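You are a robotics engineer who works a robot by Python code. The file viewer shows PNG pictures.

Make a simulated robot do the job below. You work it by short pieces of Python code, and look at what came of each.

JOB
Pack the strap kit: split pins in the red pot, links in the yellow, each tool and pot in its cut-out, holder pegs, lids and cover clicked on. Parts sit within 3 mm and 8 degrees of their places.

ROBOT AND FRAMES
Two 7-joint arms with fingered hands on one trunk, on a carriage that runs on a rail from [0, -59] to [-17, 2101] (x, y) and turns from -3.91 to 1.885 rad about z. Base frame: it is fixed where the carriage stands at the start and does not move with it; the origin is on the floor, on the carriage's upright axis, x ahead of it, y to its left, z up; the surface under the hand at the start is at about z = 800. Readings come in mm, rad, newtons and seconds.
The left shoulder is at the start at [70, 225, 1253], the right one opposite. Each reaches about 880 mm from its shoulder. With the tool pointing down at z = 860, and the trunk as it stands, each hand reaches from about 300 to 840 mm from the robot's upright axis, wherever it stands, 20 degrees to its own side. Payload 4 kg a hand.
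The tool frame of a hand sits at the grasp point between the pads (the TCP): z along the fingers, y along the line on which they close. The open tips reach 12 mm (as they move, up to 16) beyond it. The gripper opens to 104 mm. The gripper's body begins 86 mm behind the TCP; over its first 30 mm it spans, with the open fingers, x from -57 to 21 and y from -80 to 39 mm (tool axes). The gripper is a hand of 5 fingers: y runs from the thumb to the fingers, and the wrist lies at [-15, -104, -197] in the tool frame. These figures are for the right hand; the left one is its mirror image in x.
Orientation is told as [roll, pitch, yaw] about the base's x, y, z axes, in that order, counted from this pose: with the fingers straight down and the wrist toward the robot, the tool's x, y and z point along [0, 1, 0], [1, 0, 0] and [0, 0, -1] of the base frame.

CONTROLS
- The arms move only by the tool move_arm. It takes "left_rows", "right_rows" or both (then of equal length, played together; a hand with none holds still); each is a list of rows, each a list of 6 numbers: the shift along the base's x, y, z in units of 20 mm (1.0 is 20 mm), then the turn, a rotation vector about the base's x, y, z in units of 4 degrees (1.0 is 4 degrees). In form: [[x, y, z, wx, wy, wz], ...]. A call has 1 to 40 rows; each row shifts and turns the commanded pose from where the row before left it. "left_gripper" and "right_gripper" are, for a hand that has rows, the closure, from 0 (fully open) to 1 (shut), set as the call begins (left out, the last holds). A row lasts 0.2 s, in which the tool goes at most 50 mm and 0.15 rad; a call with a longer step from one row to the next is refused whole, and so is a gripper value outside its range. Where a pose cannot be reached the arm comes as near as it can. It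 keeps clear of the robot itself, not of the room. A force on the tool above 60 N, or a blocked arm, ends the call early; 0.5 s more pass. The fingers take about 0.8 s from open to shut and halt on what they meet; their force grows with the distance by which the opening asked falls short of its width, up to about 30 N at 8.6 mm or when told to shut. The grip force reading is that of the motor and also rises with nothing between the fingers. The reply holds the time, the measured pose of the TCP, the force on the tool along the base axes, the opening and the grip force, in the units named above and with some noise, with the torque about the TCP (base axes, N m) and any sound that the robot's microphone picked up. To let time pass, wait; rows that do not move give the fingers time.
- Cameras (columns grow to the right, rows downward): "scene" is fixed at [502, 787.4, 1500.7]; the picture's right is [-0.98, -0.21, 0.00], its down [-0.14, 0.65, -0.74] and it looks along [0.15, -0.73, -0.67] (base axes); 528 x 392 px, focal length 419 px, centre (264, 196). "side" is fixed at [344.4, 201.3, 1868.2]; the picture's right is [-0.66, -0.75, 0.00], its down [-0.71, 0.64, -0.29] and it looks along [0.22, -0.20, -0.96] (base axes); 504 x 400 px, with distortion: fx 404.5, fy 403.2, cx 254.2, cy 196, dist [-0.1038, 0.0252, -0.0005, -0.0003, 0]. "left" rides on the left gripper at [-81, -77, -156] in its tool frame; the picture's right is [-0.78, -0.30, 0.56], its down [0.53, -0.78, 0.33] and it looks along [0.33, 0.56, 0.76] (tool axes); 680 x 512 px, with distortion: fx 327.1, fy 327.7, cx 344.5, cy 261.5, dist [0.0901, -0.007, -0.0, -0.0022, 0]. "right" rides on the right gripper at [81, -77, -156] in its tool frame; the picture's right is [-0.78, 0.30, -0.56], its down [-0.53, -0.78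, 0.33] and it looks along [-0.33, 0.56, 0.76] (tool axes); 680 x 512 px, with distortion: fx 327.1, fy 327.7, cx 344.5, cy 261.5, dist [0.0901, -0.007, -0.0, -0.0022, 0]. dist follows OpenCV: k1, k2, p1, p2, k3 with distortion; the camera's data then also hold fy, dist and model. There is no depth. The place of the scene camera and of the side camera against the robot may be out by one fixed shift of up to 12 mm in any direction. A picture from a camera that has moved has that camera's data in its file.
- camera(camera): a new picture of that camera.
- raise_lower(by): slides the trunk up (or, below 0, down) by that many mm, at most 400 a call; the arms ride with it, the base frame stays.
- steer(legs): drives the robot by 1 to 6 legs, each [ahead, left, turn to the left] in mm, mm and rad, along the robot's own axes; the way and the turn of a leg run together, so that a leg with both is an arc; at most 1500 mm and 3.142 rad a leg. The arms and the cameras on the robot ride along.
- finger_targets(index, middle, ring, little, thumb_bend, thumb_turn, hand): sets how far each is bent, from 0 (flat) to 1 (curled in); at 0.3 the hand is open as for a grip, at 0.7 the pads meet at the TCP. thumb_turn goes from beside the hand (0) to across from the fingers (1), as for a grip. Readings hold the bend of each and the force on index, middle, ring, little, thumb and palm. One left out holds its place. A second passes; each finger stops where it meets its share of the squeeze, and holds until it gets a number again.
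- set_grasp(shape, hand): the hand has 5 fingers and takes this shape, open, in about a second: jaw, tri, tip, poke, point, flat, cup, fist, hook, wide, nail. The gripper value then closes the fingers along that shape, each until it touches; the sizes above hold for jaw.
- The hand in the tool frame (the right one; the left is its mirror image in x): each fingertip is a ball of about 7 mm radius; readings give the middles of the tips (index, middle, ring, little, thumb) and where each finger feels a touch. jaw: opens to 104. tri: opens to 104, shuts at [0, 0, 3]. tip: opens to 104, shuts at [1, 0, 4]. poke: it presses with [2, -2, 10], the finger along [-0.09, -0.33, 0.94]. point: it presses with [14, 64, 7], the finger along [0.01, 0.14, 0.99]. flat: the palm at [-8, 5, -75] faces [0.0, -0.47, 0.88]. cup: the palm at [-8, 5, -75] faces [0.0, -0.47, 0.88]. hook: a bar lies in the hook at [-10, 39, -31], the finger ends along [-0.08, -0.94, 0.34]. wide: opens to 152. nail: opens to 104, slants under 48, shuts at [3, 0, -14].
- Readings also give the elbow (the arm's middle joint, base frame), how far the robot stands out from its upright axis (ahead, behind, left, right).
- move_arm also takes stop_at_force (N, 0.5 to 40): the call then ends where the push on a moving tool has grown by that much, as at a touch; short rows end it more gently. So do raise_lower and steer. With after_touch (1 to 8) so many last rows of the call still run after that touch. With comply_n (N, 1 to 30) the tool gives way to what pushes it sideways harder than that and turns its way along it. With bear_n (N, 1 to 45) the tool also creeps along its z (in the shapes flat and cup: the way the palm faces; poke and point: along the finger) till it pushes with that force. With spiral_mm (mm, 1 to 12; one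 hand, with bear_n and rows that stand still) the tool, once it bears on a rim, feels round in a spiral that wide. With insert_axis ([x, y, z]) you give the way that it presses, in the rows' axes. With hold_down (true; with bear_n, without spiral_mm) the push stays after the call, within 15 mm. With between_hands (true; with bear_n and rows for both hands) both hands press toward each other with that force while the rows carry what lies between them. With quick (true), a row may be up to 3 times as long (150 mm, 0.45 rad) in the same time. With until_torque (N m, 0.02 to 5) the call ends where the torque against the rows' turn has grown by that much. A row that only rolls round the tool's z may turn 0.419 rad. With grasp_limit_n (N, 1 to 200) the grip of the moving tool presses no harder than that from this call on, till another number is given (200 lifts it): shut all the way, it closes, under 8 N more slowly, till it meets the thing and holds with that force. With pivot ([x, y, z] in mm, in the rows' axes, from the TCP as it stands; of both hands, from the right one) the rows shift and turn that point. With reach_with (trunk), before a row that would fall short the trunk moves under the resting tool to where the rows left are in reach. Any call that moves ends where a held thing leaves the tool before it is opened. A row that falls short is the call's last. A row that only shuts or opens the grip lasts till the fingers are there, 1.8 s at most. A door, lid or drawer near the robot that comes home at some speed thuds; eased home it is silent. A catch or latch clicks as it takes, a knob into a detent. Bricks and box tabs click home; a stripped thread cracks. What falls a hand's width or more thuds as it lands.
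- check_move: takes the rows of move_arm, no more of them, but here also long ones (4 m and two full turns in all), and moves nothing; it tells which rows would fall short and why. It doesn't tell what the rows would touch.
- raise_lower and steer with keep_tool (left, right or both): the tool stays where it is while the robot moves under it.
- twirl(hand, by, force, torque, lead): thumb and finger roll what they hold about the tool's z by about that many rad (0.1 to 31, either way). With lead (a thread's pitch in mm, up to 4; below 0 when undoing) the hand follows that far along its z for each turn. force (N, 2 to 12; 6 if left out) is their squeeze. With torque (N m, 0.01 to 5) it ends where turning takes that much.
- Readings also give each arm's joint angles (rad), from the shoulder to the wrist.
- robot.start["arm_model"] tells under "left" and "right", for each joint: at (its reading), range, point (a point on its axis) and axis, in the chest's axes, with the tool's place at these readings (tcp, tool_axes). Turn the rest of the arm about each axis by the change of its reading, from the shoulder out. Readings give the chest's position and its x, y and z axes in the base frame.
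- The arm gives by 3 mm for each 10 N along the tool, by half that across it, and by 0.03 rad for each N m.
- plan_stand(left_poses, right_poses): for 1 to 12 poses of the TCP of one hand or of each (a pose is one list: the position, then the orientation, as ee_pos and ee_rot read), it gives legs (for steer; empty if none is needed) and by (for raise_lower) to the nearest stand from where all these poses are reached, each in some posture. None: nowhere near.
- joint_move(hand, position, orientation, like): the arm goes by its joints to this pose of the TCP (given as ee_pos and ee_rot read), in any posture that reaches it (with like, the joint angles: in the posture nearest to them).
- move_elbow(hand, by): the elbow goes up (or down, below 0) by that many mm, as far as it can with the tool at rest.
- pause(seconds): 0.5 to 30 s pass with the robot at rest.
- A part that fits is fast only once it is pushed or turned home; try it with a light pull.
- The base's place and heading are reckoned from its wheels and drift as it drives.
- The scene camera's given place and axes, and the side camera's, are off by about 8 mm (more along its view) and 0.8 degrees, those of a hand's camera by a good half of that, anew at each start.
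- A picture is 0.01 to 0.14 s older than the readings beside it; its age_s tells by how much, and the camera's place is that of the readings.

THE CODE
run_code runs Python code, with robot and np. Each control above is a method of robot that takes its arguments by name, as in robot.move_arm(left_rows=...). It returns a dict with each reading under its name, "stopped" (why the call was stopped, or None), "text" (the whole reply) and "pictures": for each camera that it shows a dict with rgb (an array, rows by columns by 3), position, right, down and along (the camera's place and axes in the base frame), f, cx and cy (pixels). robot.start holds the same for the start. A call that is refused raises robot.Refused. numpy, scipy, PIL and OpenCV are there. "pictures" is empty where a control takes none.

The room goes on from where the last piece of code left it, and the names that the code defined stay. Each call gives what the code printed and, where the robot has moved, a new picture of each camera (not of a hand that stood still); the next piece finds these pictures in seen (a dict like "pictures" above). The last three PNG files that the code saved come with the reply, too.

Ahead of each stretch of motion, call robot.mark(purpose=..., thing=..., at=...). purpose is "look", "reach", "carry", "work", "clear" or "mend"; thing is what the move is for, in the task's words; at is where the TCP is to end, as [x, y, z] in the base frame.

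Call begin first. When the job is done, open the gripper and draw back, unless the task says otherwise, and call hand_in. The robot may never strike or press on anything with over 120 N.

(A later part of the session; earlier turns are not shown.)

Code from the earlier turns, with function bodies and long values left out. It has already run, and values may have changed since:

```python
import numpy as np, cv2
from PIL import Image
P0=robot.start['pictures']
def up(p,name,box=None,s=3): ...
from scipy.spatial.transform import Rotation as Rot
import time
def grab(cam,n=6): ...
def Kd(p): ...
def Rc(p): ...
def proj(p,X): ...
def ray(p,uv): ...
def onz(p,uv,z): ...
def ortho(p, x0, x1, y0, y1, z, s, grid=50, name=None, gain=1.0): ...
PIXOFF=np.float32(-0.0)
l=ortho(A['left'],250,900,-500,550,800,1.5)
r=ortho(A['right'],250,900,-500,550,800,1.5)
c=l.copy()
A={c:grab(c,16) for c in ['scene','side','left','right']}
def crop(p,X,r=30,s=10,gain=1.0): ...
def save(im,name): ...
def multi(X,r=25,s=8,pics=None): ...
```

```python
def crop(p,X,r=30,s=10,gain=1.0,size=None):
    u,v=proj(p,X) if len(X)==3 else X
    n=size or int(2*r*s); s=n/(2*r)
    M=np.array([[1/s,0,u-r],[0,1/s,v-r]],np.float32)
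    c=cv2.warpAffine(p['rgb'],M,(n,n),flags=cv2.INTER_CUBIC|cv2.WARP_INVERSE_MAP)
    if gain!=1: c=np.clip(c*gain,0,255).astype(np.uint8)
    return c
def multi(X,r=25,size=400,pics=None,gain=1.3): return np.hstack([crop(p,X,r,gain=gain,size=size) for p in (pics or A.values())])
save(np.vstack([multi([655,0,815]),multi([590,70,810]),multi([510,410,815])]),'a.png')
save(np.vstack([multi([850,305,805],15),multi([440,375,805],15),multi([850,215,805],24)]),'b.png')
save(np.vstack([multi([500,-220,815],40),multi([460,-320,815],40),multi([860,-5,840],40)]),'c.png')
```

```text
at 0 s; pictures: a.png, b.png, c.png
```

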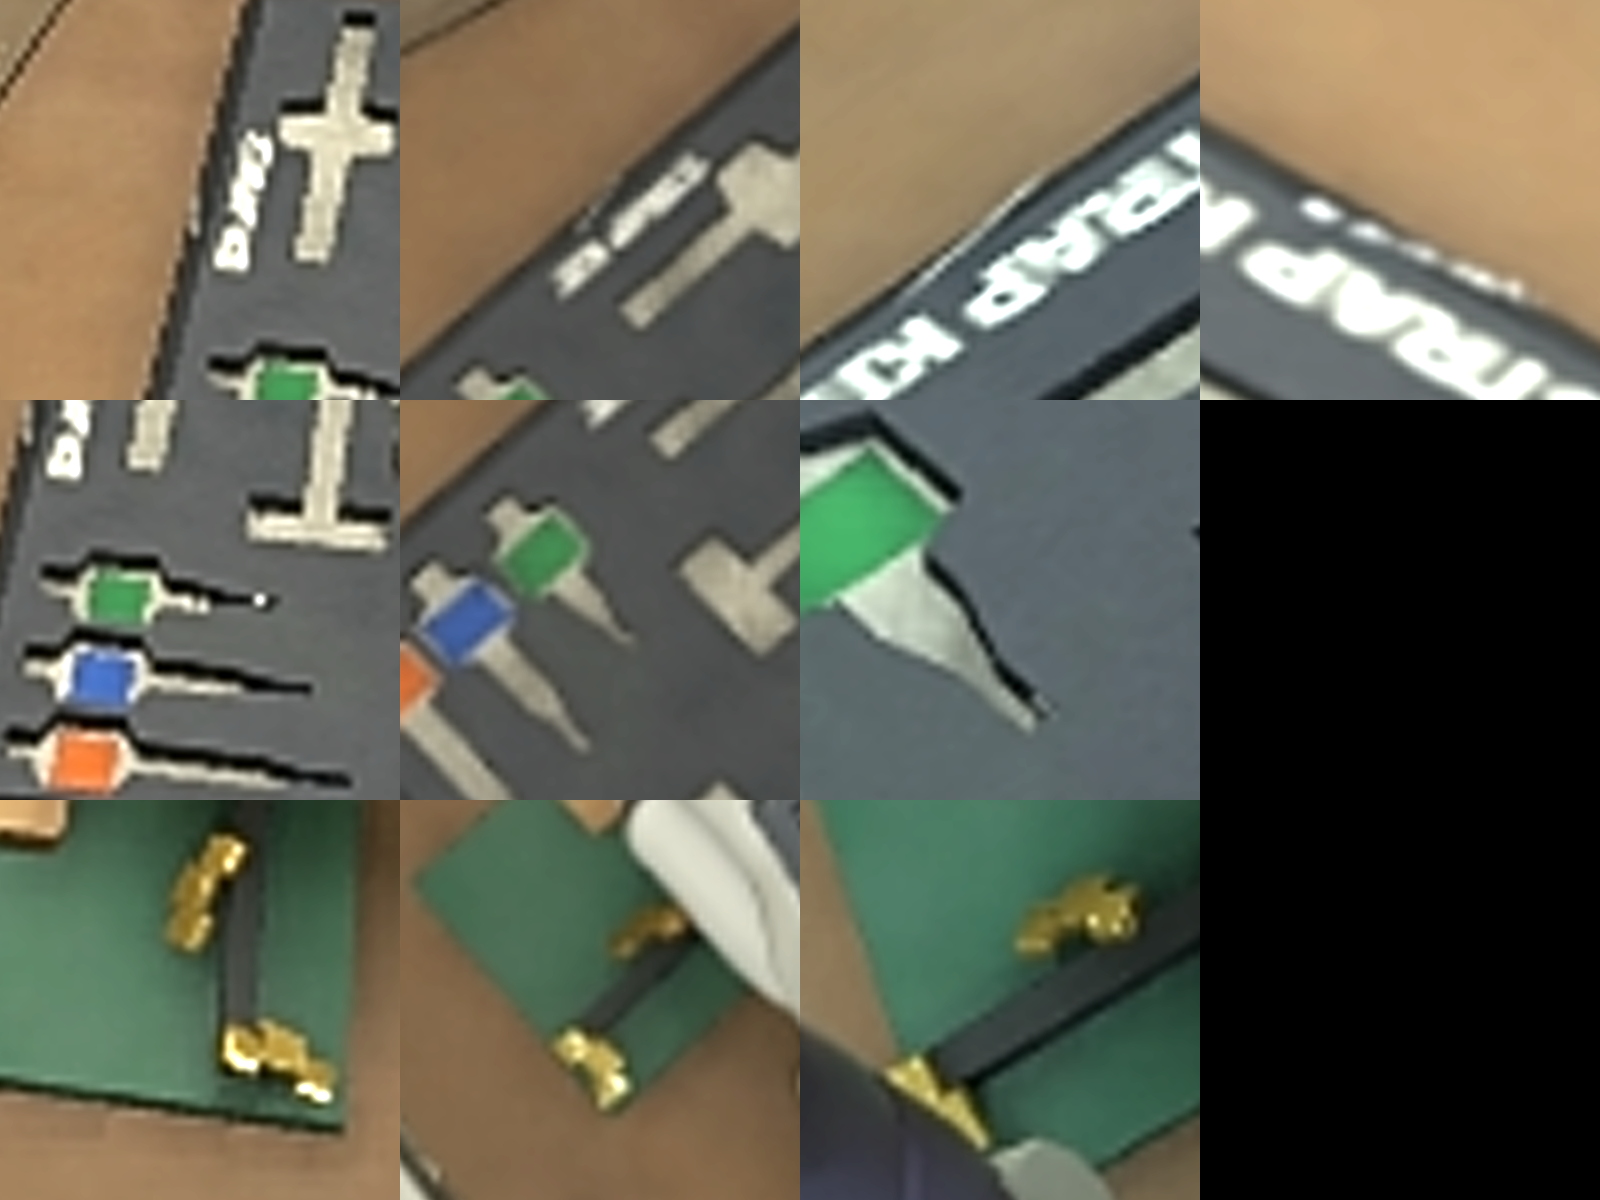

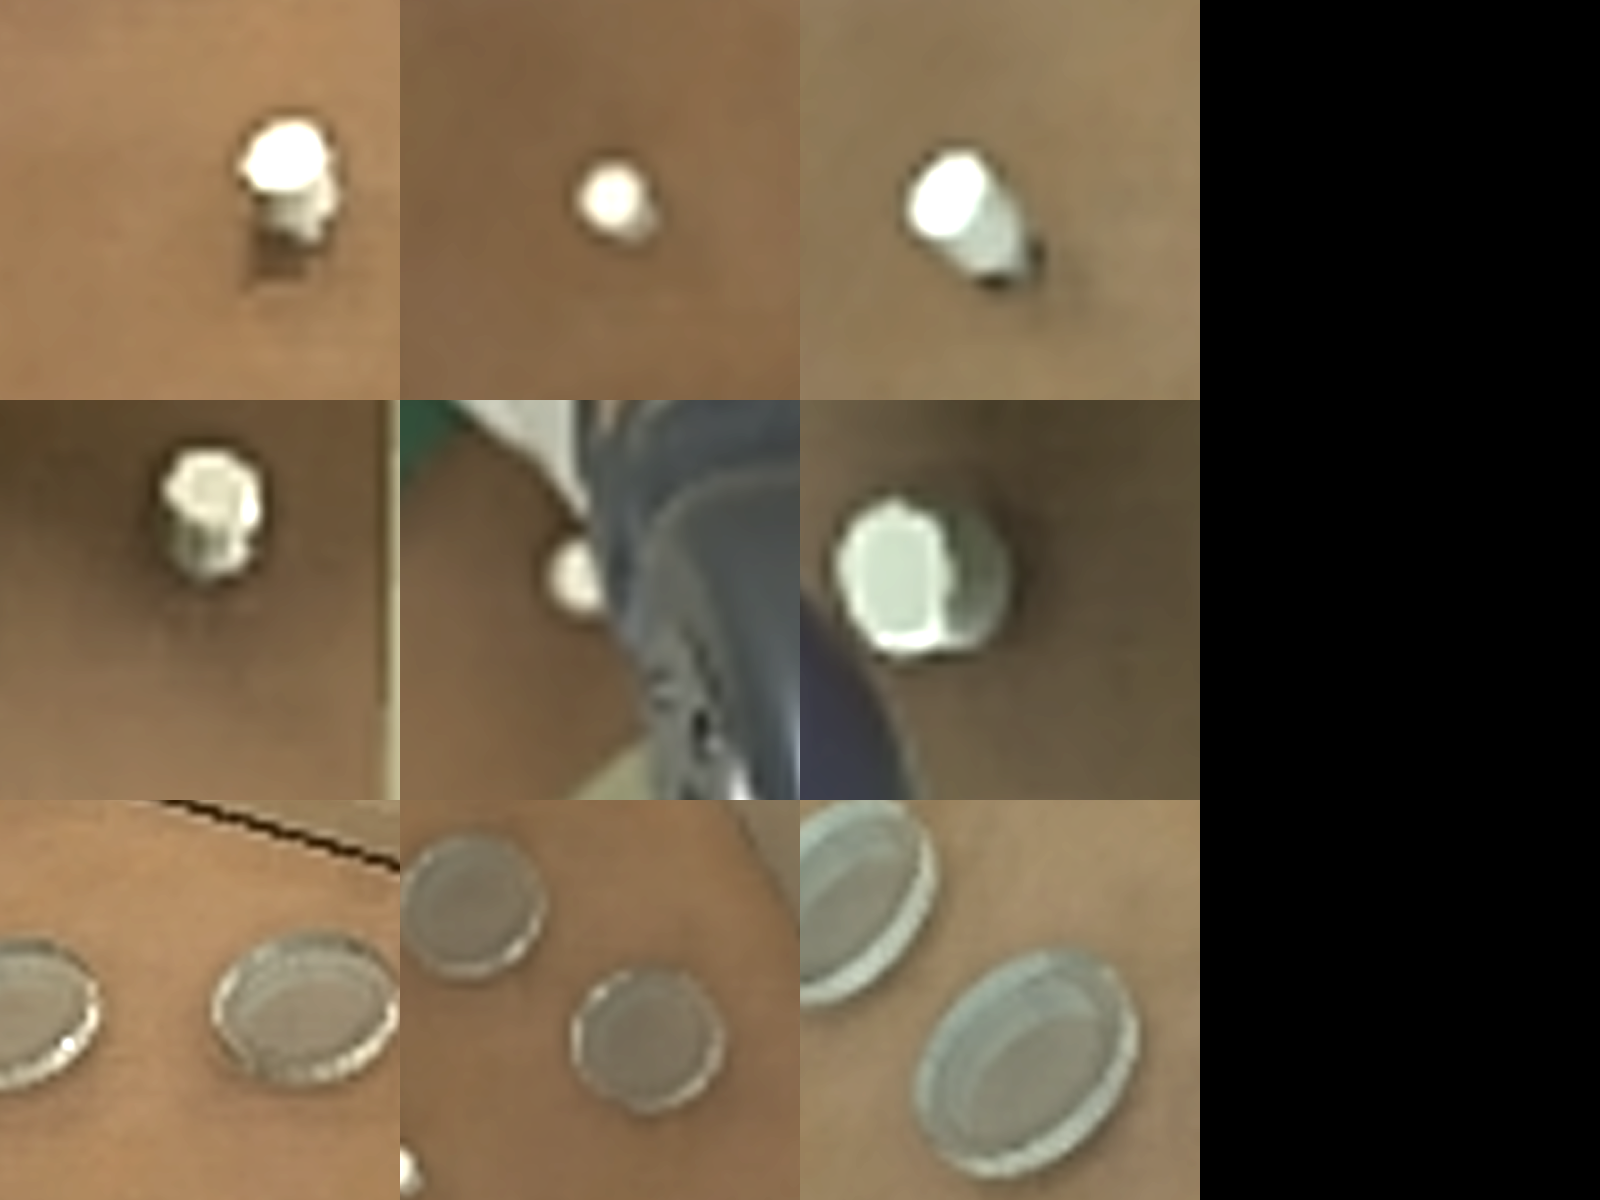

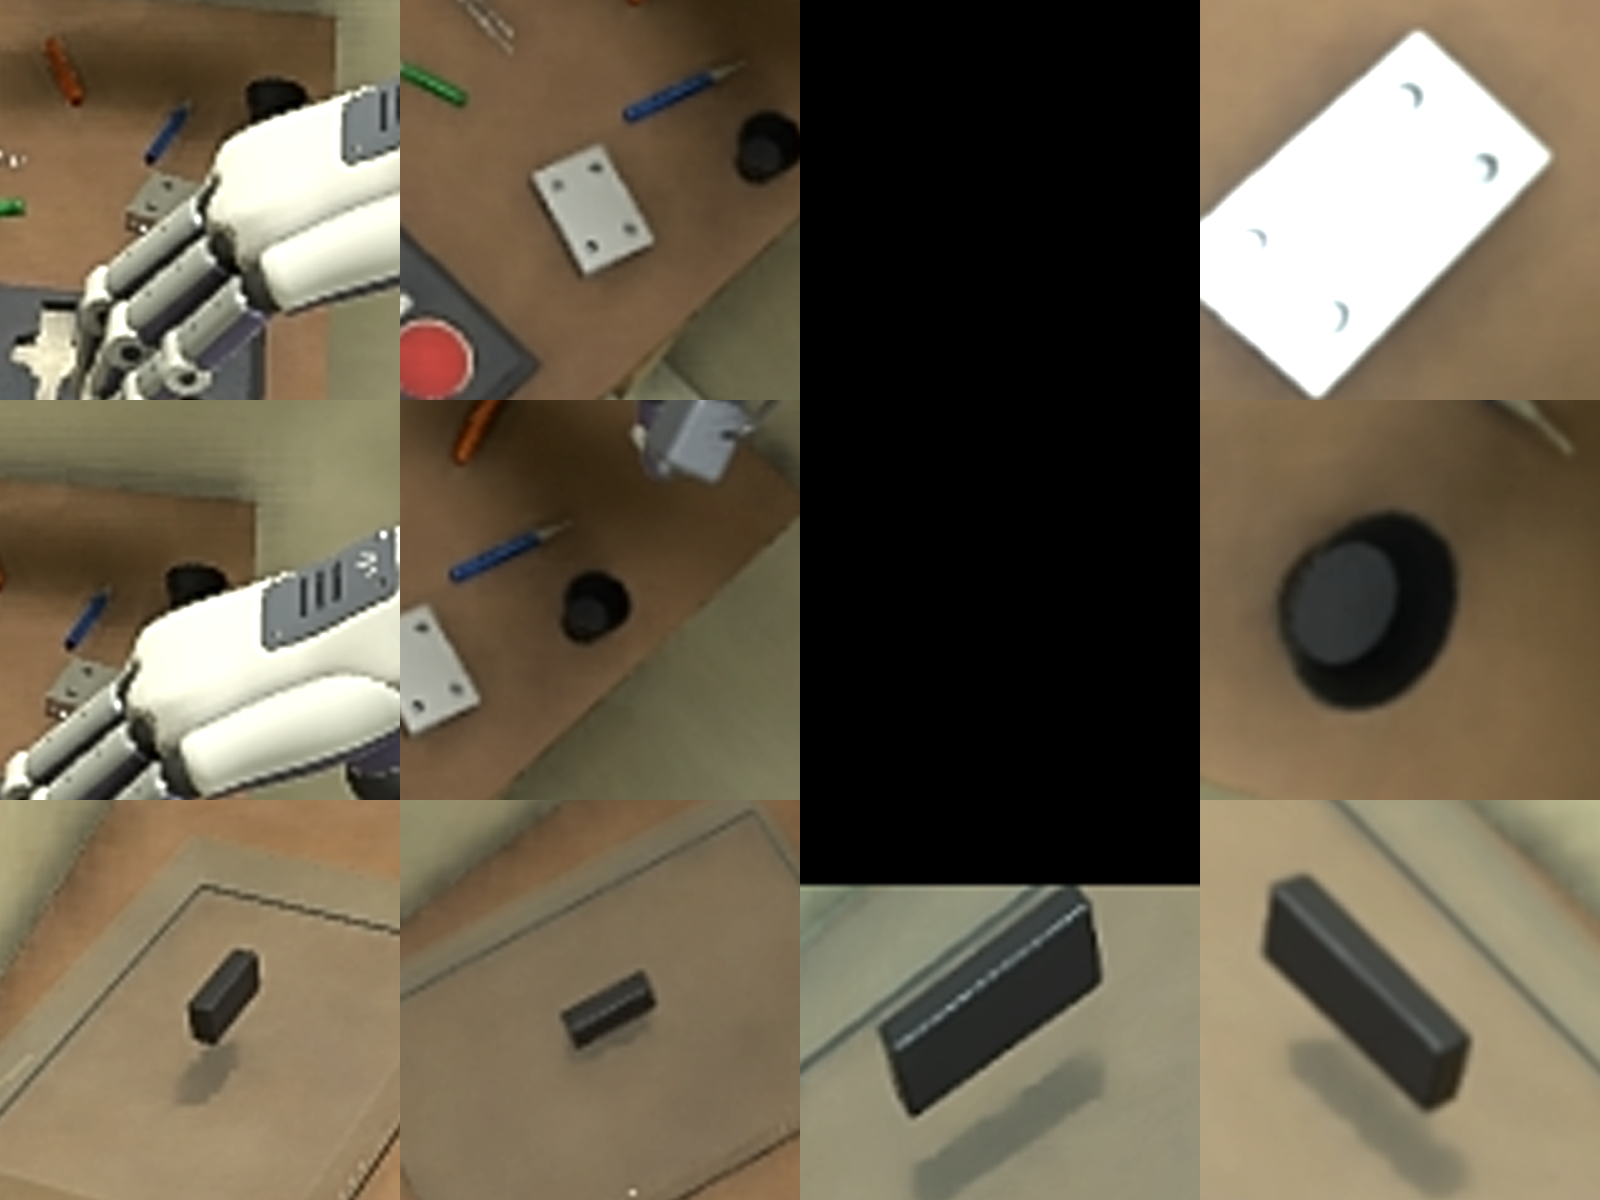

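```python
s=A['side']
print('floor/wall line',onz(s,[[345,205],[420,280]],0))
print('table far edge',onz(s,[[24,207],[273,21],[407,140],[151,372]],800))
print('scene',onz(A['scene'],[[365,264],[420,271]],0), onz(A['scene'],[[196,93],[365,108],[39,341]],800))
print('right',onz(A['right'],[[188,470],[165,512]],0), onz(A['right'],[[411,208],[345,450]],800))
r=robot.check_move(left_rows=[[(680-455)/20,(218-262)/20,(810-1070)/20,0,0,0]])
print(r)
print(robot.plan_stand(left_poses=[[885,392,815,0,0,0],[895,230,810,0,0,0],[490,115,830,0,0,0],[445,455,815,0,0,0]]))
save(np.hstack([cv2.resize(A['side']['rgb'][100:400,250:504],None,fx=3,fy=3,interpolation=cv2.INTER_CUBIC),cv2.resize(A['scene']['rgb'][0:300,274:528],None,fx=3,fy=3,interpolation=cv2.INTER_CUBIC)]),'a.png')
```

```text
floor/wall line [[ 448.97009565 -478.00407475    0.        ]
 [ -42.56708807 -483.75752271    0.        ]]
table far edge [[ 998.67613816  491.6918799   800.        ]
 [ 996.97450302 -461.03691494  800.        ]
 [ 420.81274898 -467.42160336  800.        ]
 [ 416.74249332  481.28480451  800.        ]]
scene [[ 304.90509168 -491.83360355    0.        ]
 [  62.86798988 -502.7423107     0.        ]] [[1005.41047311 -449.03946752  800.        ]
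 [ 431.0302241  -467.65492628  800.        ]
 [ 980.88730588  492.16027604  800.        ]]
right [[ 385.18017126 -478.96645651    0.        ]
 [ 287.78968812 -475.41293522    0.        ]] [[ 991.0470822  -469.2577454   800.        ]
 [ 493.19816119 -465.07734604  800.        ]]
{'stopped': None, 'text': 'every row is in reach\nleft fingertips at the last pose, as now bent (base frame): [[739.0, 211.0, 806.0], [740.0, 228.0, 805.0], [741.0, 245.0, 809.0], [738.0, 260.0, 828.0], [622.0, 217.0, 807.0]]', 'every row is in reach': '', 'left fingertips at the last pose, as now bent (base frame)': [[739.0, 211.0, 806.0], [740.0, 228.0, 805.0], [741.0, 245.0, 809.0], [738.0, 260.0, 828.0], [622.0, 217.0, 807.0]], 'pictures': {}}
{'stopped': None, 'text': 'legs: [[-1.9, 229.9, 0.0], [0.0, 0.0, -1.047]]\nby: -100.0', 'legs': [[-1.9, 229.9, 0.0], [0.0, 0.0, -1.047]], 'by': -100.0, 'pictures': {}}
at 0 s; pictures: scene, side, a.png
```

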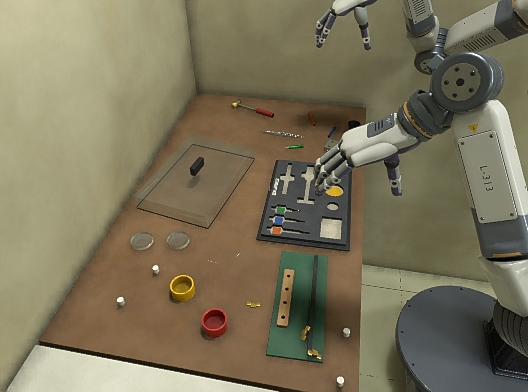

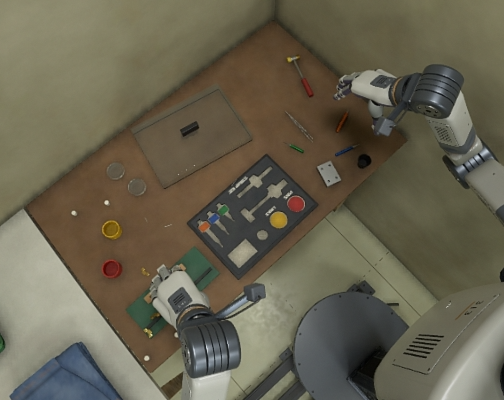

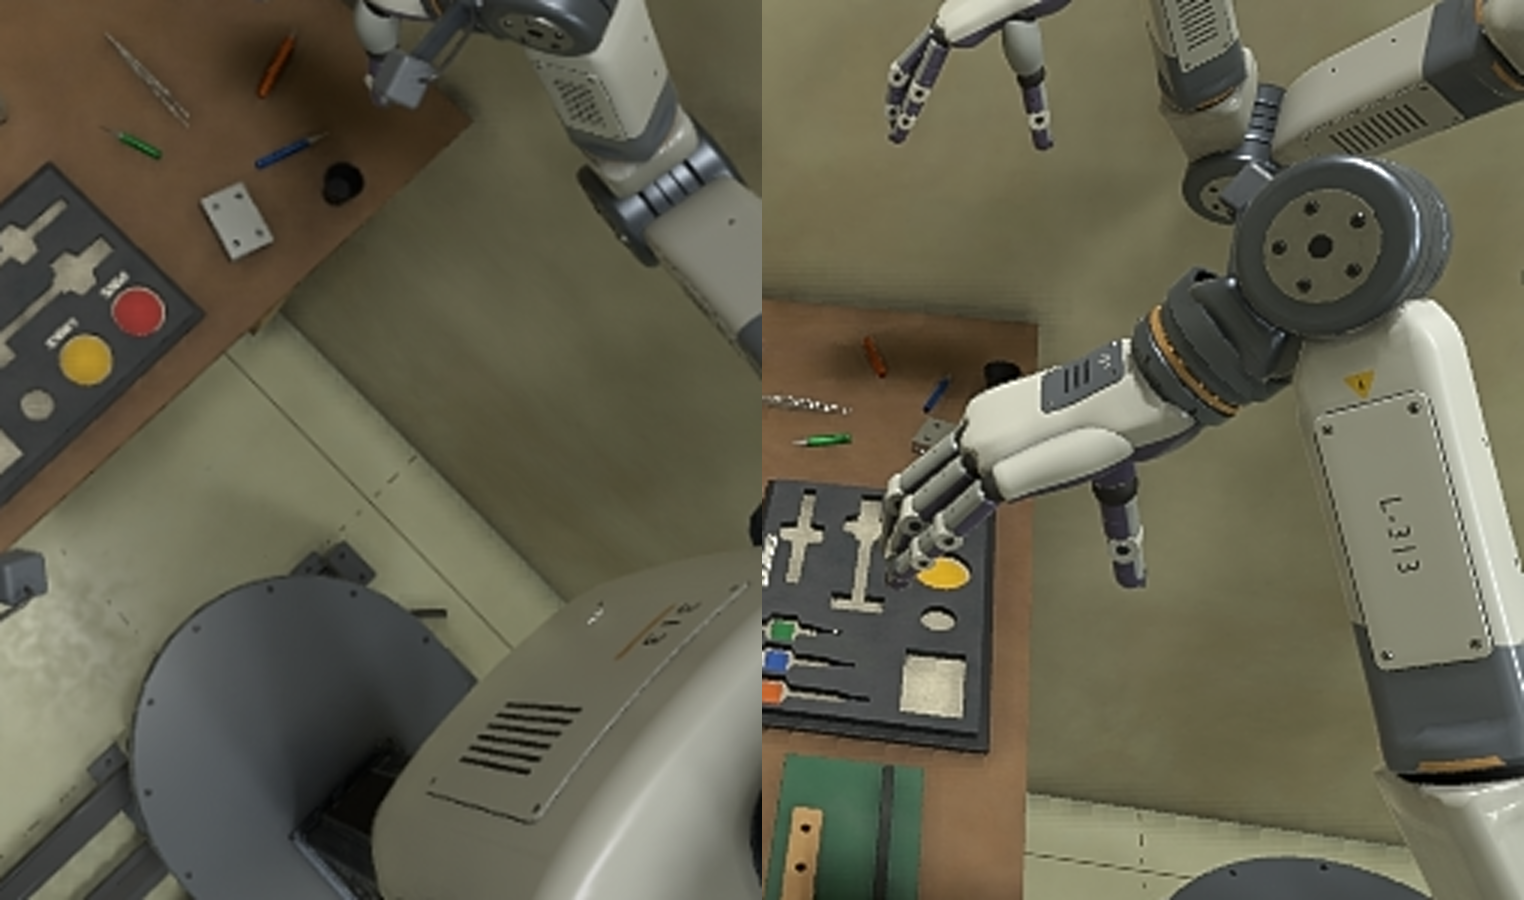

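```python
from scipy.optimize import least_squares
AM=robot.start['arm_model']
R0=np.array([[0,1,0],[1,0,0],[0,0,-1.]]).T
def Rtool(rpy): return Rot.from_euler('xyz',rpy).as_matrix()@R0
def Ryaw(deg): return Rtool([0,0,np.radians(deg)])
def rod(a,t):
    K=np.array([[0,-a[2],a[1]],[a[2],0,-a[0]],[-a[1],a[0],0]]); return np.eye(3)+np.sin(t)*K+(1-np.cos(t))*K@K
MD={h:dict(at=np.array(AM[h]['at']),rng=np.array(AM[h]['range']),pt=np.array(AM[h]['point']),ax=np.array(AM[h]['axis'])/np.linalg.norm(AM[h]['axis'],axis=1,keepdims=True),tcp=np.array(AM[h]['tcp']),R=np.array(AM[h]['tool_axes']).T) for h in AM}
def fk(h,q):
    m=MD[h];R=np.eye(3);t=np.zeros(3);pts=[];axs=[]
    for i in range(7):
        pts.append(R@m['pt'][i]+t);axs.append(R@m['ax'][i])
        Ri=rod(m['ax'][i],q[i]-m['at'][i]); t=t+R@(m['pt'][i]-Ri@m['pt'][i]); R=R@Ri
    return R@m['tcp']+t,R@m['R'],np.array(pts),np.array(axs)
def ik(h,p,R,q0,it=60):
    m=MD[h];q=np.array(q0,float);lo=m['rng'][:,0]+.02;hi=m['rng'][:,1]-.02
    for k in range(it):
        pp,RR,pts,axs=fk(h,q)
        e=np.r_[(p-pp)/300,Rot.from_matrix(R@RR.T).as_rotvec()]
        if np.abs(e).max()<1e-3: break
        J=np.vstack([np.cross(axs,pp-pts).T/300,axs.T])
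        w=np.ones(7)
        for _ in range(3):
            dq=w*(J*w).T.dot(np.linalg.solve((J*w)@(J*w).T+1e-3*np.eye(6),e))
            bad=((q+dq<lo)&(dq<0)&(q<lo+1e-3))|((q+dq>hi)&(dq>0)&(q>hi-1e-3))
            if not (bad&(w>0)).any(): break
            w[bad]=0
        n=np.abs(dq).max()
        if n>.25: dq*=.25/n
        q=np.clip(q+dq,lo,hi)
    return q,np.linalg.norm(e[:3])*300,np.linalg.norm(e[3:]),pts
def tochest(st,p,R):
    y,hd,z=st; Rz=rod(np.array([0,0,1.]),hd); c=np.array([-y*17/2160,y,z])
    return Rz.T@(np.array(p,float)-c),Rz.T@R,Rz,c
def reach(h,st,p,yaw,q0=None):
    pc,Rc_,Rz,c=tochest(st,p,Ryaw(yaw))
    q,ep,er,pts=ik(h,pc,Rc_,MD[h]['at'] if q0 is None else q0)
    return q,ep,er,pts@Rz.T+c
LT={'P1':([683,218,810],-24),'P2':([735,255,810],-95),'P3':([655,0,825],14),'P4':([585,72,825],-80),'L1':([626,344,810],-90),'L2':([518,393,815],0),'L3':([500,432,815],-90),'red':([685,400,850],-40),'yel':([770,336,850],-40),
'redT':([497,-86,830],-30),'yelT':([497,-20,830],-30),'pg1':([845,305,815],0),'pg2':([880,392,815],0),'pg3':([445,455,815],0),'pg4':([442,372,815],0),'hold':([495,117,835],0),'lid1':([828,214,810],0),'lid2':([895,232,810],0),'cov':([855,-5,865],-10)}
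for st in [(0,0,1252),(0,0,1100),(200,-.5,1150),(230,-.8,1150),(230,-1.05,1150),(300,-.8,1100),(300,-.8,1200)]:
    print(st)
    out=[]
    for k,(p,yw) in LT.items():
        q,ep,er,pts=reach('left',st,p,yw)
        out.append(f"{k}:{'ok' if ep<1 and er<.01 else 'X%d'%ep}(q4 {q[3]:.2f},q6 {q[5]:.2f},ez {pts[3][2]:.0f})")
    print(' '.join(out))
```

```text
(0, 0, 1252)
P1:ok(q4 1.12,q6 -0.97,ez 1012) P2:X73(q4 0.32,q6 -1.46,ez 1146) P3:ok(q4 1.11,q6 -1.31,ez 1008) P4:ok(q4 1.23,q6 -1.25,ez 1014) L1:ok(q4 0.25,q6 -1.51,ez 1111) L2:ok(q4 1.74,q6 -1.04,ez 995) L3:ok(q4 1.03,q6 -1.63,ez 1048) red:ok(q4 0.69,q6 -1.17,ez 1076) yel:X31(q4 0.05,q6 -0.98,ez 1125) redT:ok(q4 1.64,q6 -1.27,ez 961) yelT:ok(q4 1.77,q6 -1.26,ez 956) pg1:X66(q4 0.05,q6 -0.57,ez 1109) pg2:X118(q4 0.05,q6 -0.58,ez 1109) pg3:ok(q4 1.82,q6 -0.96,ez 1014) pg4:ok(q4 1.99,q6 -1.03,ez 1001) hold:ok(q4 1.97,q6 -1.42,ez 949) lid1:X39(q4 0.30,q6 -0.65,ez 1132) lid2:X98(q4 0.34,q6 -0.62,ez 1129) cov:X78(q4 0.05,q6 -0.63,ez 1132)
(0, 0, 1100)
P1:ok(q4 1.38,q6 -1.32,ez 898) P2:X41(q4 0.30,q6 -1.66,ez 1066) P3:ok(q4 1.35,q6 -1.66,ez 905) P4:ok(q4 1.45,q6 -1.53,ez 902) L1:ok(q4 0.83,q6 -1.77,ez 965) L2:ok(q4 1.97,q6 -1.43,ez 875) L3:ok(q4 1.30,q6 -1.86,ez 934) red:ok(q4 0.97,q6 -1.44,ez 961) yel:ok(q4 0.27,q6 -1.24,ez 1051) redT:ok(q4 1.85,q6 -1.64,ez 862) yelT:ok(q4 1.98,q6 -1.65,ez 852) pg1:X21(q4 0.30,q6 -0.91,ez 1063) pg2:X71(q4 0.31,q6 -0.90,ez 1062) pg3:ok(q4 2.06,q6 -1.39,ez 881) pg4:ok(q4 2.24,q6 -1.46,ez 869) hold:ok(q4 2.18,q6 -1.85,ez 842) lid1:ok(q4 0.25,q6 -0.90,ez 1033) lid2:X63(q4 0.30,q6 -0.88,ez 1058) cov:X52(q4 0.05,q6 -0.86,ez 1052)
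(200, -0.5, 1150)
P1:ok(q4 1.73,q6 -1.34,ez 904) P2:ok(q4 0.93,q6 -1.54,ez 981) P3:ok(q4 1.30,q6 -1.73,ez 931) P4:ok(q4 1.68,q6 -1.35,ez 916) L1:ok(q4 1.54,q6 -1.48,ez 952) L2:ok(q4 2.37,q6 -1.45,ez 906) L3:ok(q4 1.92,q6 -1.57,ez 942) red:ok(q4 1.67,q6 -1.29,ez 950) yel:ok(q4 1.33,q6 -1.28,ez 959) redT:ok(q4 1.67,q6 -1.62,ez 900) yelT:ok(q4 1.88,q6 -1.66,ez 884) pg1:ok(q4 1.05,q6 -1.19,ez 959) pg2:ok(q4 0.79,q6 -1.06,ez 989) pg3:X3(q4 2.49,q6 -1.32,ez 916) pg4:X25(q4 2.49,q6 -1.47,ez 894) hold:ok(q4 2.18,q6 -1.98,ez 865) lid1:ok(q4 1.06,q6 -1.23,ez 954) lid2:ok(q4 0.50,q6 -0.96,ez 1023) cov:X19(q4 0.30,q6 -0.98,ez 1114)
(230, -0.8, 1150)
P1:ok(q4 1.90,q6 -1.33,ez 912) P2:ok(q4 1.19,q6 -1.48,ez 974) P3:ok(q4 1.53,q6 -1.84,ez 908) P4:ok(q4 1.87,q6 -1.31,ez 921) L1:ok(q4 1.69,q6 -1.50,ez 945) L2:ok(q4 2.47,q6 -1.40,ez 908) L3:ok(q4 2.00,q6 -1.65,ez 933) red:ok(q4 1.80,q6 -1.40,ez 925) yel:ok(q4 1.51,q6 -1.28,ez 956) redT:ok(q4 1.85,q6 -1.71,ez 887) yelT:ok(q4 2.05,q6 -1.74,ez 876) pg1:ok(q4 1.30,q6 -1.25,ez 947) pg2:ok(q4 1.07,q6 -1.12,ez 970) pg3:X12(q4 2.49,q6 -1.25,ez 922) pg4:X47(q4 2.49,q6 -1.30,ez 906) hold:ok(q4 2.33,q6 -1.99,ez 949) lid1:ok(q4 1.32,q6 -1.32,ez 935) lid2:ok(q4 0.94,q6 -1.15,ez 970) cov:ok(q4 0.70,q6 -1.19,ez 1023)
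(230, -1.05, 1150)
P1:ok(q4 1.99,q6 -1.33,ez 903) P2:ok(q4 1.27,q6 -1.54,ez 968) P3:ok(q4 1.75,q6 -1.90,ez 896) P4:ok(q4 2.00,q6 -1.27,ez 932) L1:ok(q4 1.69,q6 -1.62,ez 935) L2:ok(q4 2.45,q6 -1.31,ez 917) L3:ok(q4 1.93,q6 -1.76,ez 933) red:ok(q4 1.78,q6 -1.48,ez 913) yel:ok(q4 1.55,q6 -1.39,ez 933) redT:ok(q4 2.06,q6 -1.77,ez 880) yelT:ok(q4 2.24,q6 -1.76,ez 881) pg1:ok(q4 1.39,q6 -1.26,ez 935) pg2:ok(q4 1.13,q6 -1.15,ez 957) pg3:ok(q4 2.46,q6 -1.17,ez 948) pg4:X35(q4 2.49,q6 -1.15,ez 941) hold:ok(q4 2.49,q6 -1.99,ez 929) lid1:ok(q4 1.46,q6 -1.32,ez 932) lid2:ok(q4 1.12,q6 -1.17,ez 963) cov:ok(q4 1.05,q6 -1.32,ez 984)
(300, -0.8, 1100)
P1:ok(q4 1.89,q6 -1.51,ez 869) P2:ok(q4 1.24,q6 -1.54,ez 931) P3:ok(q4 1.32,q6 -1.88,ez 902) P4:ok(q4 1.79,q6 -1.44,ez 880) L1:ok(q4 1.79,q6 -1.53,ez 901) L2:X20(q4 2.49,q6 -1.75,ez 836) L3:ok(q4 2.17,q6 -1.71,ez 869) red:ok(q4 1.90,q6 -1.50,ez 884) yel:ok(q4 1.57,q6 -1.38,ez 920) redT:ok(q4 1.64,q6 -1.75,ez 878) yelT:ok(q4 1.88,q6 -1.83,ez 859) pg1:ok(q4 1.32,q6 -1.39,ez 911) pg2:ok(q4 1.16,q6 -1.27,ez 931) pg3:X59(q4 2.49,q6 -1.72,ez 796) pg4:X74(q4 2.49,q6 -1.89,ez 802) hold:ok(q4 2.20,q6 -1.98,ez 996) lid1:ok(q4 1.28,q6 -1.44,ez 906) lid2:ok(q4 0.90,q6 -1.25,ez 946) cov:X5(q4 0.05,q6 -0.95,ez 1065)
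(300, -0.8, 1200)
P1:ok(q4 1.76,q6 -1.26,ez 942) P2:ok(q4 1.08,q6 -1.37,ez 1004) P3:ok(q4 1.20,q6 -1.66,ez 967) P4:ok(q4 1.67,q6 -1.20,ez 955) L1:ok(q4 1.66,q6 -1.28,ez 993) L2:ok(q4 2.39,q6 -1.37,ez 961) L3:ok(q4 2.03,q6 -1.36,ez 994) red:ok(q4 1.81,q6 -1.20,ez 974) yel:ok(q4 1.48,q6 -1.15,ez 992) redT:ok(q4 1.53,q6 -1.53,ez 940) yelT:ok(q4 1.76,q6 -1.58,ez 921) pg1:ok(q4 1.18,q6 -1.17,ez 980) pg2:ok(q4 1.00,q6 -1.05,ez 1000) pg3:X9(q4 2.49,q6 -1.11,ez 1002) pg4:X19(q4 2.49,q6 -1.38,ez 972) hold:ok(q4 2.08,q6 -1.93,ez 902) lid1:ok(q4 1.13,q6 -1.21,ez 976) lid2:ok(q4 0.70,q6 -1.00,ez 1024) cov:X16(q4 0.30,q6 -0.94,ez 1140)
at 0 s; pictures: none, as the robot has not moved
```

```python
def margin(h,st,T,verbose=False):
    worst=9;out=[]
    for k,(p,yw) in T.items():
        q,ep,er,pts=reach(h,st,p,yw)
        m=MD[h]['rng']; mg=np.minimum(q-m[:,0],m[:,1]-q); mg[3]=min(q[3]-.45,2.513-q[3])
        v=mg.min() if ep<1 and er<.01 else -ep/50-er
        out.append(f"{k}:{v:.2f}(j{mg.argmin()+1},e{pts[3].round().astype(int).tolist()})")
        worst=min(worst,v)
    if verbose: print(' '.join(out))
    return worst
t0=time.time();res=[]
for y in [60,120,180,240]:
    for hd in [-.6,-.8,-1.0,-1.2]:
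        for z in [1180,1220,1252]:
            res.append((round(margin('left',(y,hd,z),LT),2),y,hd,z))
res.sort(reverse=True);print(res[:12],time.time()-t0)
margin('left',res[0][1:],LT,True)
```

```text
[(np.float64(0.14), 120, -0.6, 1220), (np.float64(0.11), 120, -0.8, 1220), (np.float64(0.09), 180, -0.8, 1252), (np.float64(0.08), 120, -0.8, 1252), (np.float64(0.07), 180, -0.8, 1220), (np.float64(0.07), 60, -0.6, 1180), (np.float64(0.06), 60, -0.8, 1220), (np.float64(0.05), 120, -0.6, 1180), (np.float64(0.03), 120, -0.8, 1180), (np.float64(0.03), 120, -1.0, 1220), (np.float64(0.02), 240, -1.0, 1252), (np.float64(0.02), 240, -1.0, 1220)] 9.130236625671387
P1:0.80(j4,e[328, 451, 973]) P2:0.38(j4,e[442, 394, 1038]) P3:0.36(j6,e[386, 254, 946]) P4:0.76(j4,e[373, 418, 981]) L1:0.58(j6,e[326, 505, 1023]) L2:0.33(j4,e[107, 499, 984]) L3:0.46(j6,e[194, 540, 1017]) red:0.83(j6,e[298, 509, 1010]) yel:0.77(j4,e[383, 462, 1025]) redT:0.50(j6,e[355, 278, 926]) yelT:0.45(j4,e[337, 339, 925]) pg1:0.56(j4,e[425, 380, 1009]) pg2:0.15(j4,e[459, 377, 1052]) pg3:0.22(j1,e[20, 483, 1014]) pg4:0.14(j4,e[36, 496, 1016]) hold:0.22(j4,e[285, 418, 932]) lid1:0.67(j4,e[425, 345, 993]) lid2:0.14(j4,e[476, 296, 1048]) cov:0.20(j4,e[478, 191, 1066])
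at 0 s; pictures: none, as the robot has not moved
```

```python
RT={'gr':([615,-203,810],-72),'grT':([618,75,820],91),'bl':([520,-295,810],-15),'blT':([618,110,820],-89),'or':([585,-350,810],19),'orT':([618,145,820],-89),
'tw':([660,-257,810],88),'twT':([622,-45,820],0),'ha':([745,-368,810],-111),'haT':([565,-68,820],1),'lo':([458,-315,825],0),'loT':([496,40,830],0),'ho':([500,-218,815],76),'hoT':([495,117,825],-14+14)}
res=[]
for y in [0,60,120,180]:
    for hd in [0,.3,.6,.9]:
        for z in [1150,1200,1252]:
            res.append((round(margin('right',(y,hd,z),RT),2),y,hd,z))
res.sort(reverse=True);print(res[:12])
for r_ in res[:3]: margin('right',r_[1:],RT,True)
margin('right',(100,.5,1200),RT,True)
```

```text
[(np.float64(0.09), 0, 0.6, 1252), (np.float64(0.06), 60, 0.6, 1200), (np.float64(0.04), 60, 0.9, 1252), (np.float64(0.04), 60, 0.6, 1150), (np.float64(0.04), 0, 0.9, 1252), (np.float64(0.03), 0, 0.6, 1200), (np.float64(0.02), 60, 0.9, 1200), (np.float64(0.02), 0, 0.9, 1200), (np.float64(0.02), 0, 0.6, 1150), (np.float64(-0.04), 120, 0.6, 1150), (np.float64(-0.05), 60, 0.3, 1150), (np.float64(-0.09), 120, 0.9, 1200)]
gr:0.13(j6,e[288, -249, 944]) grT:0.74(j6,e[391, -236, 996]) bl:0.41(j4,e[102, -351, 992]) blT:0.09(j6,e[484, -70, 1107]) or:0.59(j1,e[171, -377, 1002]) orT:0.11(j6,e[471, -29, 1109]) tw:0.52(j6,e[353, -354, 1041]) twT:0.61(j4,e[291, -278, 957]) ha:0.13(j4,e[455, -224, 1059]) haT:0.43(j4,e[243, -313, 961]) lo:0.29(j1,e[34, -354, 1028]) loT:0.36(j4,e[264, -256, 939]) ho:0.53(j1,e[177, -396, 1020]) hoT:0.34(j6,e[289, -188, 931])
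gr:0.07(j6,e[290, -238, 914]) grT:0.61(j6,e[383, -218, 956]) bl:0.40(j4,e[102, -286, 937]) blT:0.06(j6,e[510, -82, 1100]) or:0.65(j1,e[186, -316, 949]) orT:0.06(j6,e[507, -46, 1099]) tw:0.37(j6,e[354, -314, 1012]) twT:0.48(j4,e[282, -255, 921]) ha:0.17(j4,e[455, -201, 1028]) haT:0.30(j4,e[226, -283, 925]) lo:0.35(j4,e[44, -277, 955]) loT:0.16(j4,e[260, -241, 906]) ho:0.46(j6,e[172, -331, 963]) hoT:0.22(j6,e[295, -174, 890])
gr:0.27(j6,e[269, -220, 977]) grT:0.76(j6,e[372, -214, 1013]) bl:0.29(j1,e[97, -248, 1025]) blT:0.05(j7,e[530, -79, 1125]) or:0.42(j1,e[197, -271, 1017]) orT:0.04(j7,e[534, -46, 1122]) tw:0.39(j6,e[371, -261, 1059]) twT:0.48(j4,e[247, -228, 980]) ha:0.08(j4,e[468, -173, 1073]) haT:0.34(j4,e[186, -249, 998]) lo:0.16(j1,e[46, -246, 1060]) loT:0.15(j4,e[227, -249, 995]) ho:0.30(j1,e[172, -284, 1036]) hoT:0.24(j4,e[284, -195, 964])
gr:0.13(j6,e[279, -206, 911]) grT:0.58(j6,e[368, -197, 958]) bl:0.48(j4,e[104, -265, 933]) blT:0.06(j6,e[493, -77, 1097]) or:0.74(j1,e[190, -300, 955]) orT:0.06(j6,e[492, -42, 1097]) tw:0.35(j6,e[361, -285, 1026]) twT:0.53(j4,e[266, -234, 922]) ha:-0.27(j4,e[474, -169, 1091]) haT:0.35(j4,e[209, -261, 925]) lo:0.43(j4,e[51, -257, 946]) loT:0.18(j4,e[232, -226, 907]) ho:0.43(j6,e[172, -311, 966]) hoT:0.27(j6,e[270, -164, 891])
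at 0 s; pictures: none, as the robot has not moved
```

```python
T1={k:LT[k] for k in ['P1','P2','P3','P4','L1','L2','L3','red','yel','redT','yelT']}
res=[]
for y in [100,140,180,220]:
    for hd in [-.5,-.65,-.8,-.95]:
        res.append((round(margin('left',(y,hd,1252),T1),2),y,hd))
res.sort(reverse=True);print(res[:8])
margin('left',(160,-.7,1252),T1,True)
print(reach('right',(160,-.7,1252),[514,-248,1090],0))
up(A['left'],'a.png',(290,160,450,310),9)
ortho(A['left'],430,680,-140,190,815,4,grid=20,name='b.png',gain=1.3)
ortho(A['right'],430,680,-140,190,815,4,grid=20,name='c.png',gain=1.3)
```

```text
[(np.float64(0.35), 140, -0.65), (np.float64(0.33), 180, -0.65), (np.float64(0.3), 220, -0.65), (np.float64(0.29), 100, -0.65), (np.float64(0.28), 220, -0.8), (np.float64(0.28), 180, -0.8), (np.float64(0.26), 140, -0.8), (np.float64(0.25), 100, -0.8)]
P1:0.81(j4,e[337, 466, 998]) P2:0.41(j4,e[447, 412, 1057]) P3:0.42(j6,e[389, 262, 972]) P4:0.79(j4,e[388, 432, 1010]) L1:0.67(j6,e[331, 522, 1046]) L2:0.35(j1,e[115, 525, 1023]) L3:0.38(j1,e[198, 562, 1051]) red:0.75(j1,e[298, 526, 1031]) yel:0.81(j4,e[386, 481, 1046]) redT:0.57(j6,e[359, 286, 952]) yelT:0.53(j4,e[344, 349, 951])
(array([ 1.09278285,  0.04163314, -0.60096892,  1.33176548,  0.67817229,
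       -1.55905458,  0.02638599]), np.float64(0.015315312916520163), np.float64(2.7106637586240776e-05), array([[ -47.57404767,   -3.64577714, 1252.        ],
       [ -92.66928578,  -57.18473025, 1252.        ],
       [ -26.20978492, -118.74654485, 1205.1550672 ],
       [ 142.26886126, -258.83731038, 1110.13573657],
       [ 234.2783253 , -268.68857953, 1158.36416205],
       [ 409.46559919, -262.97255276, 1287.29009468],
       [ 442.56925383, -262.98361069, 1243.39285186]]))
at 0 s; pictures: a.png, b.png, c.png
```

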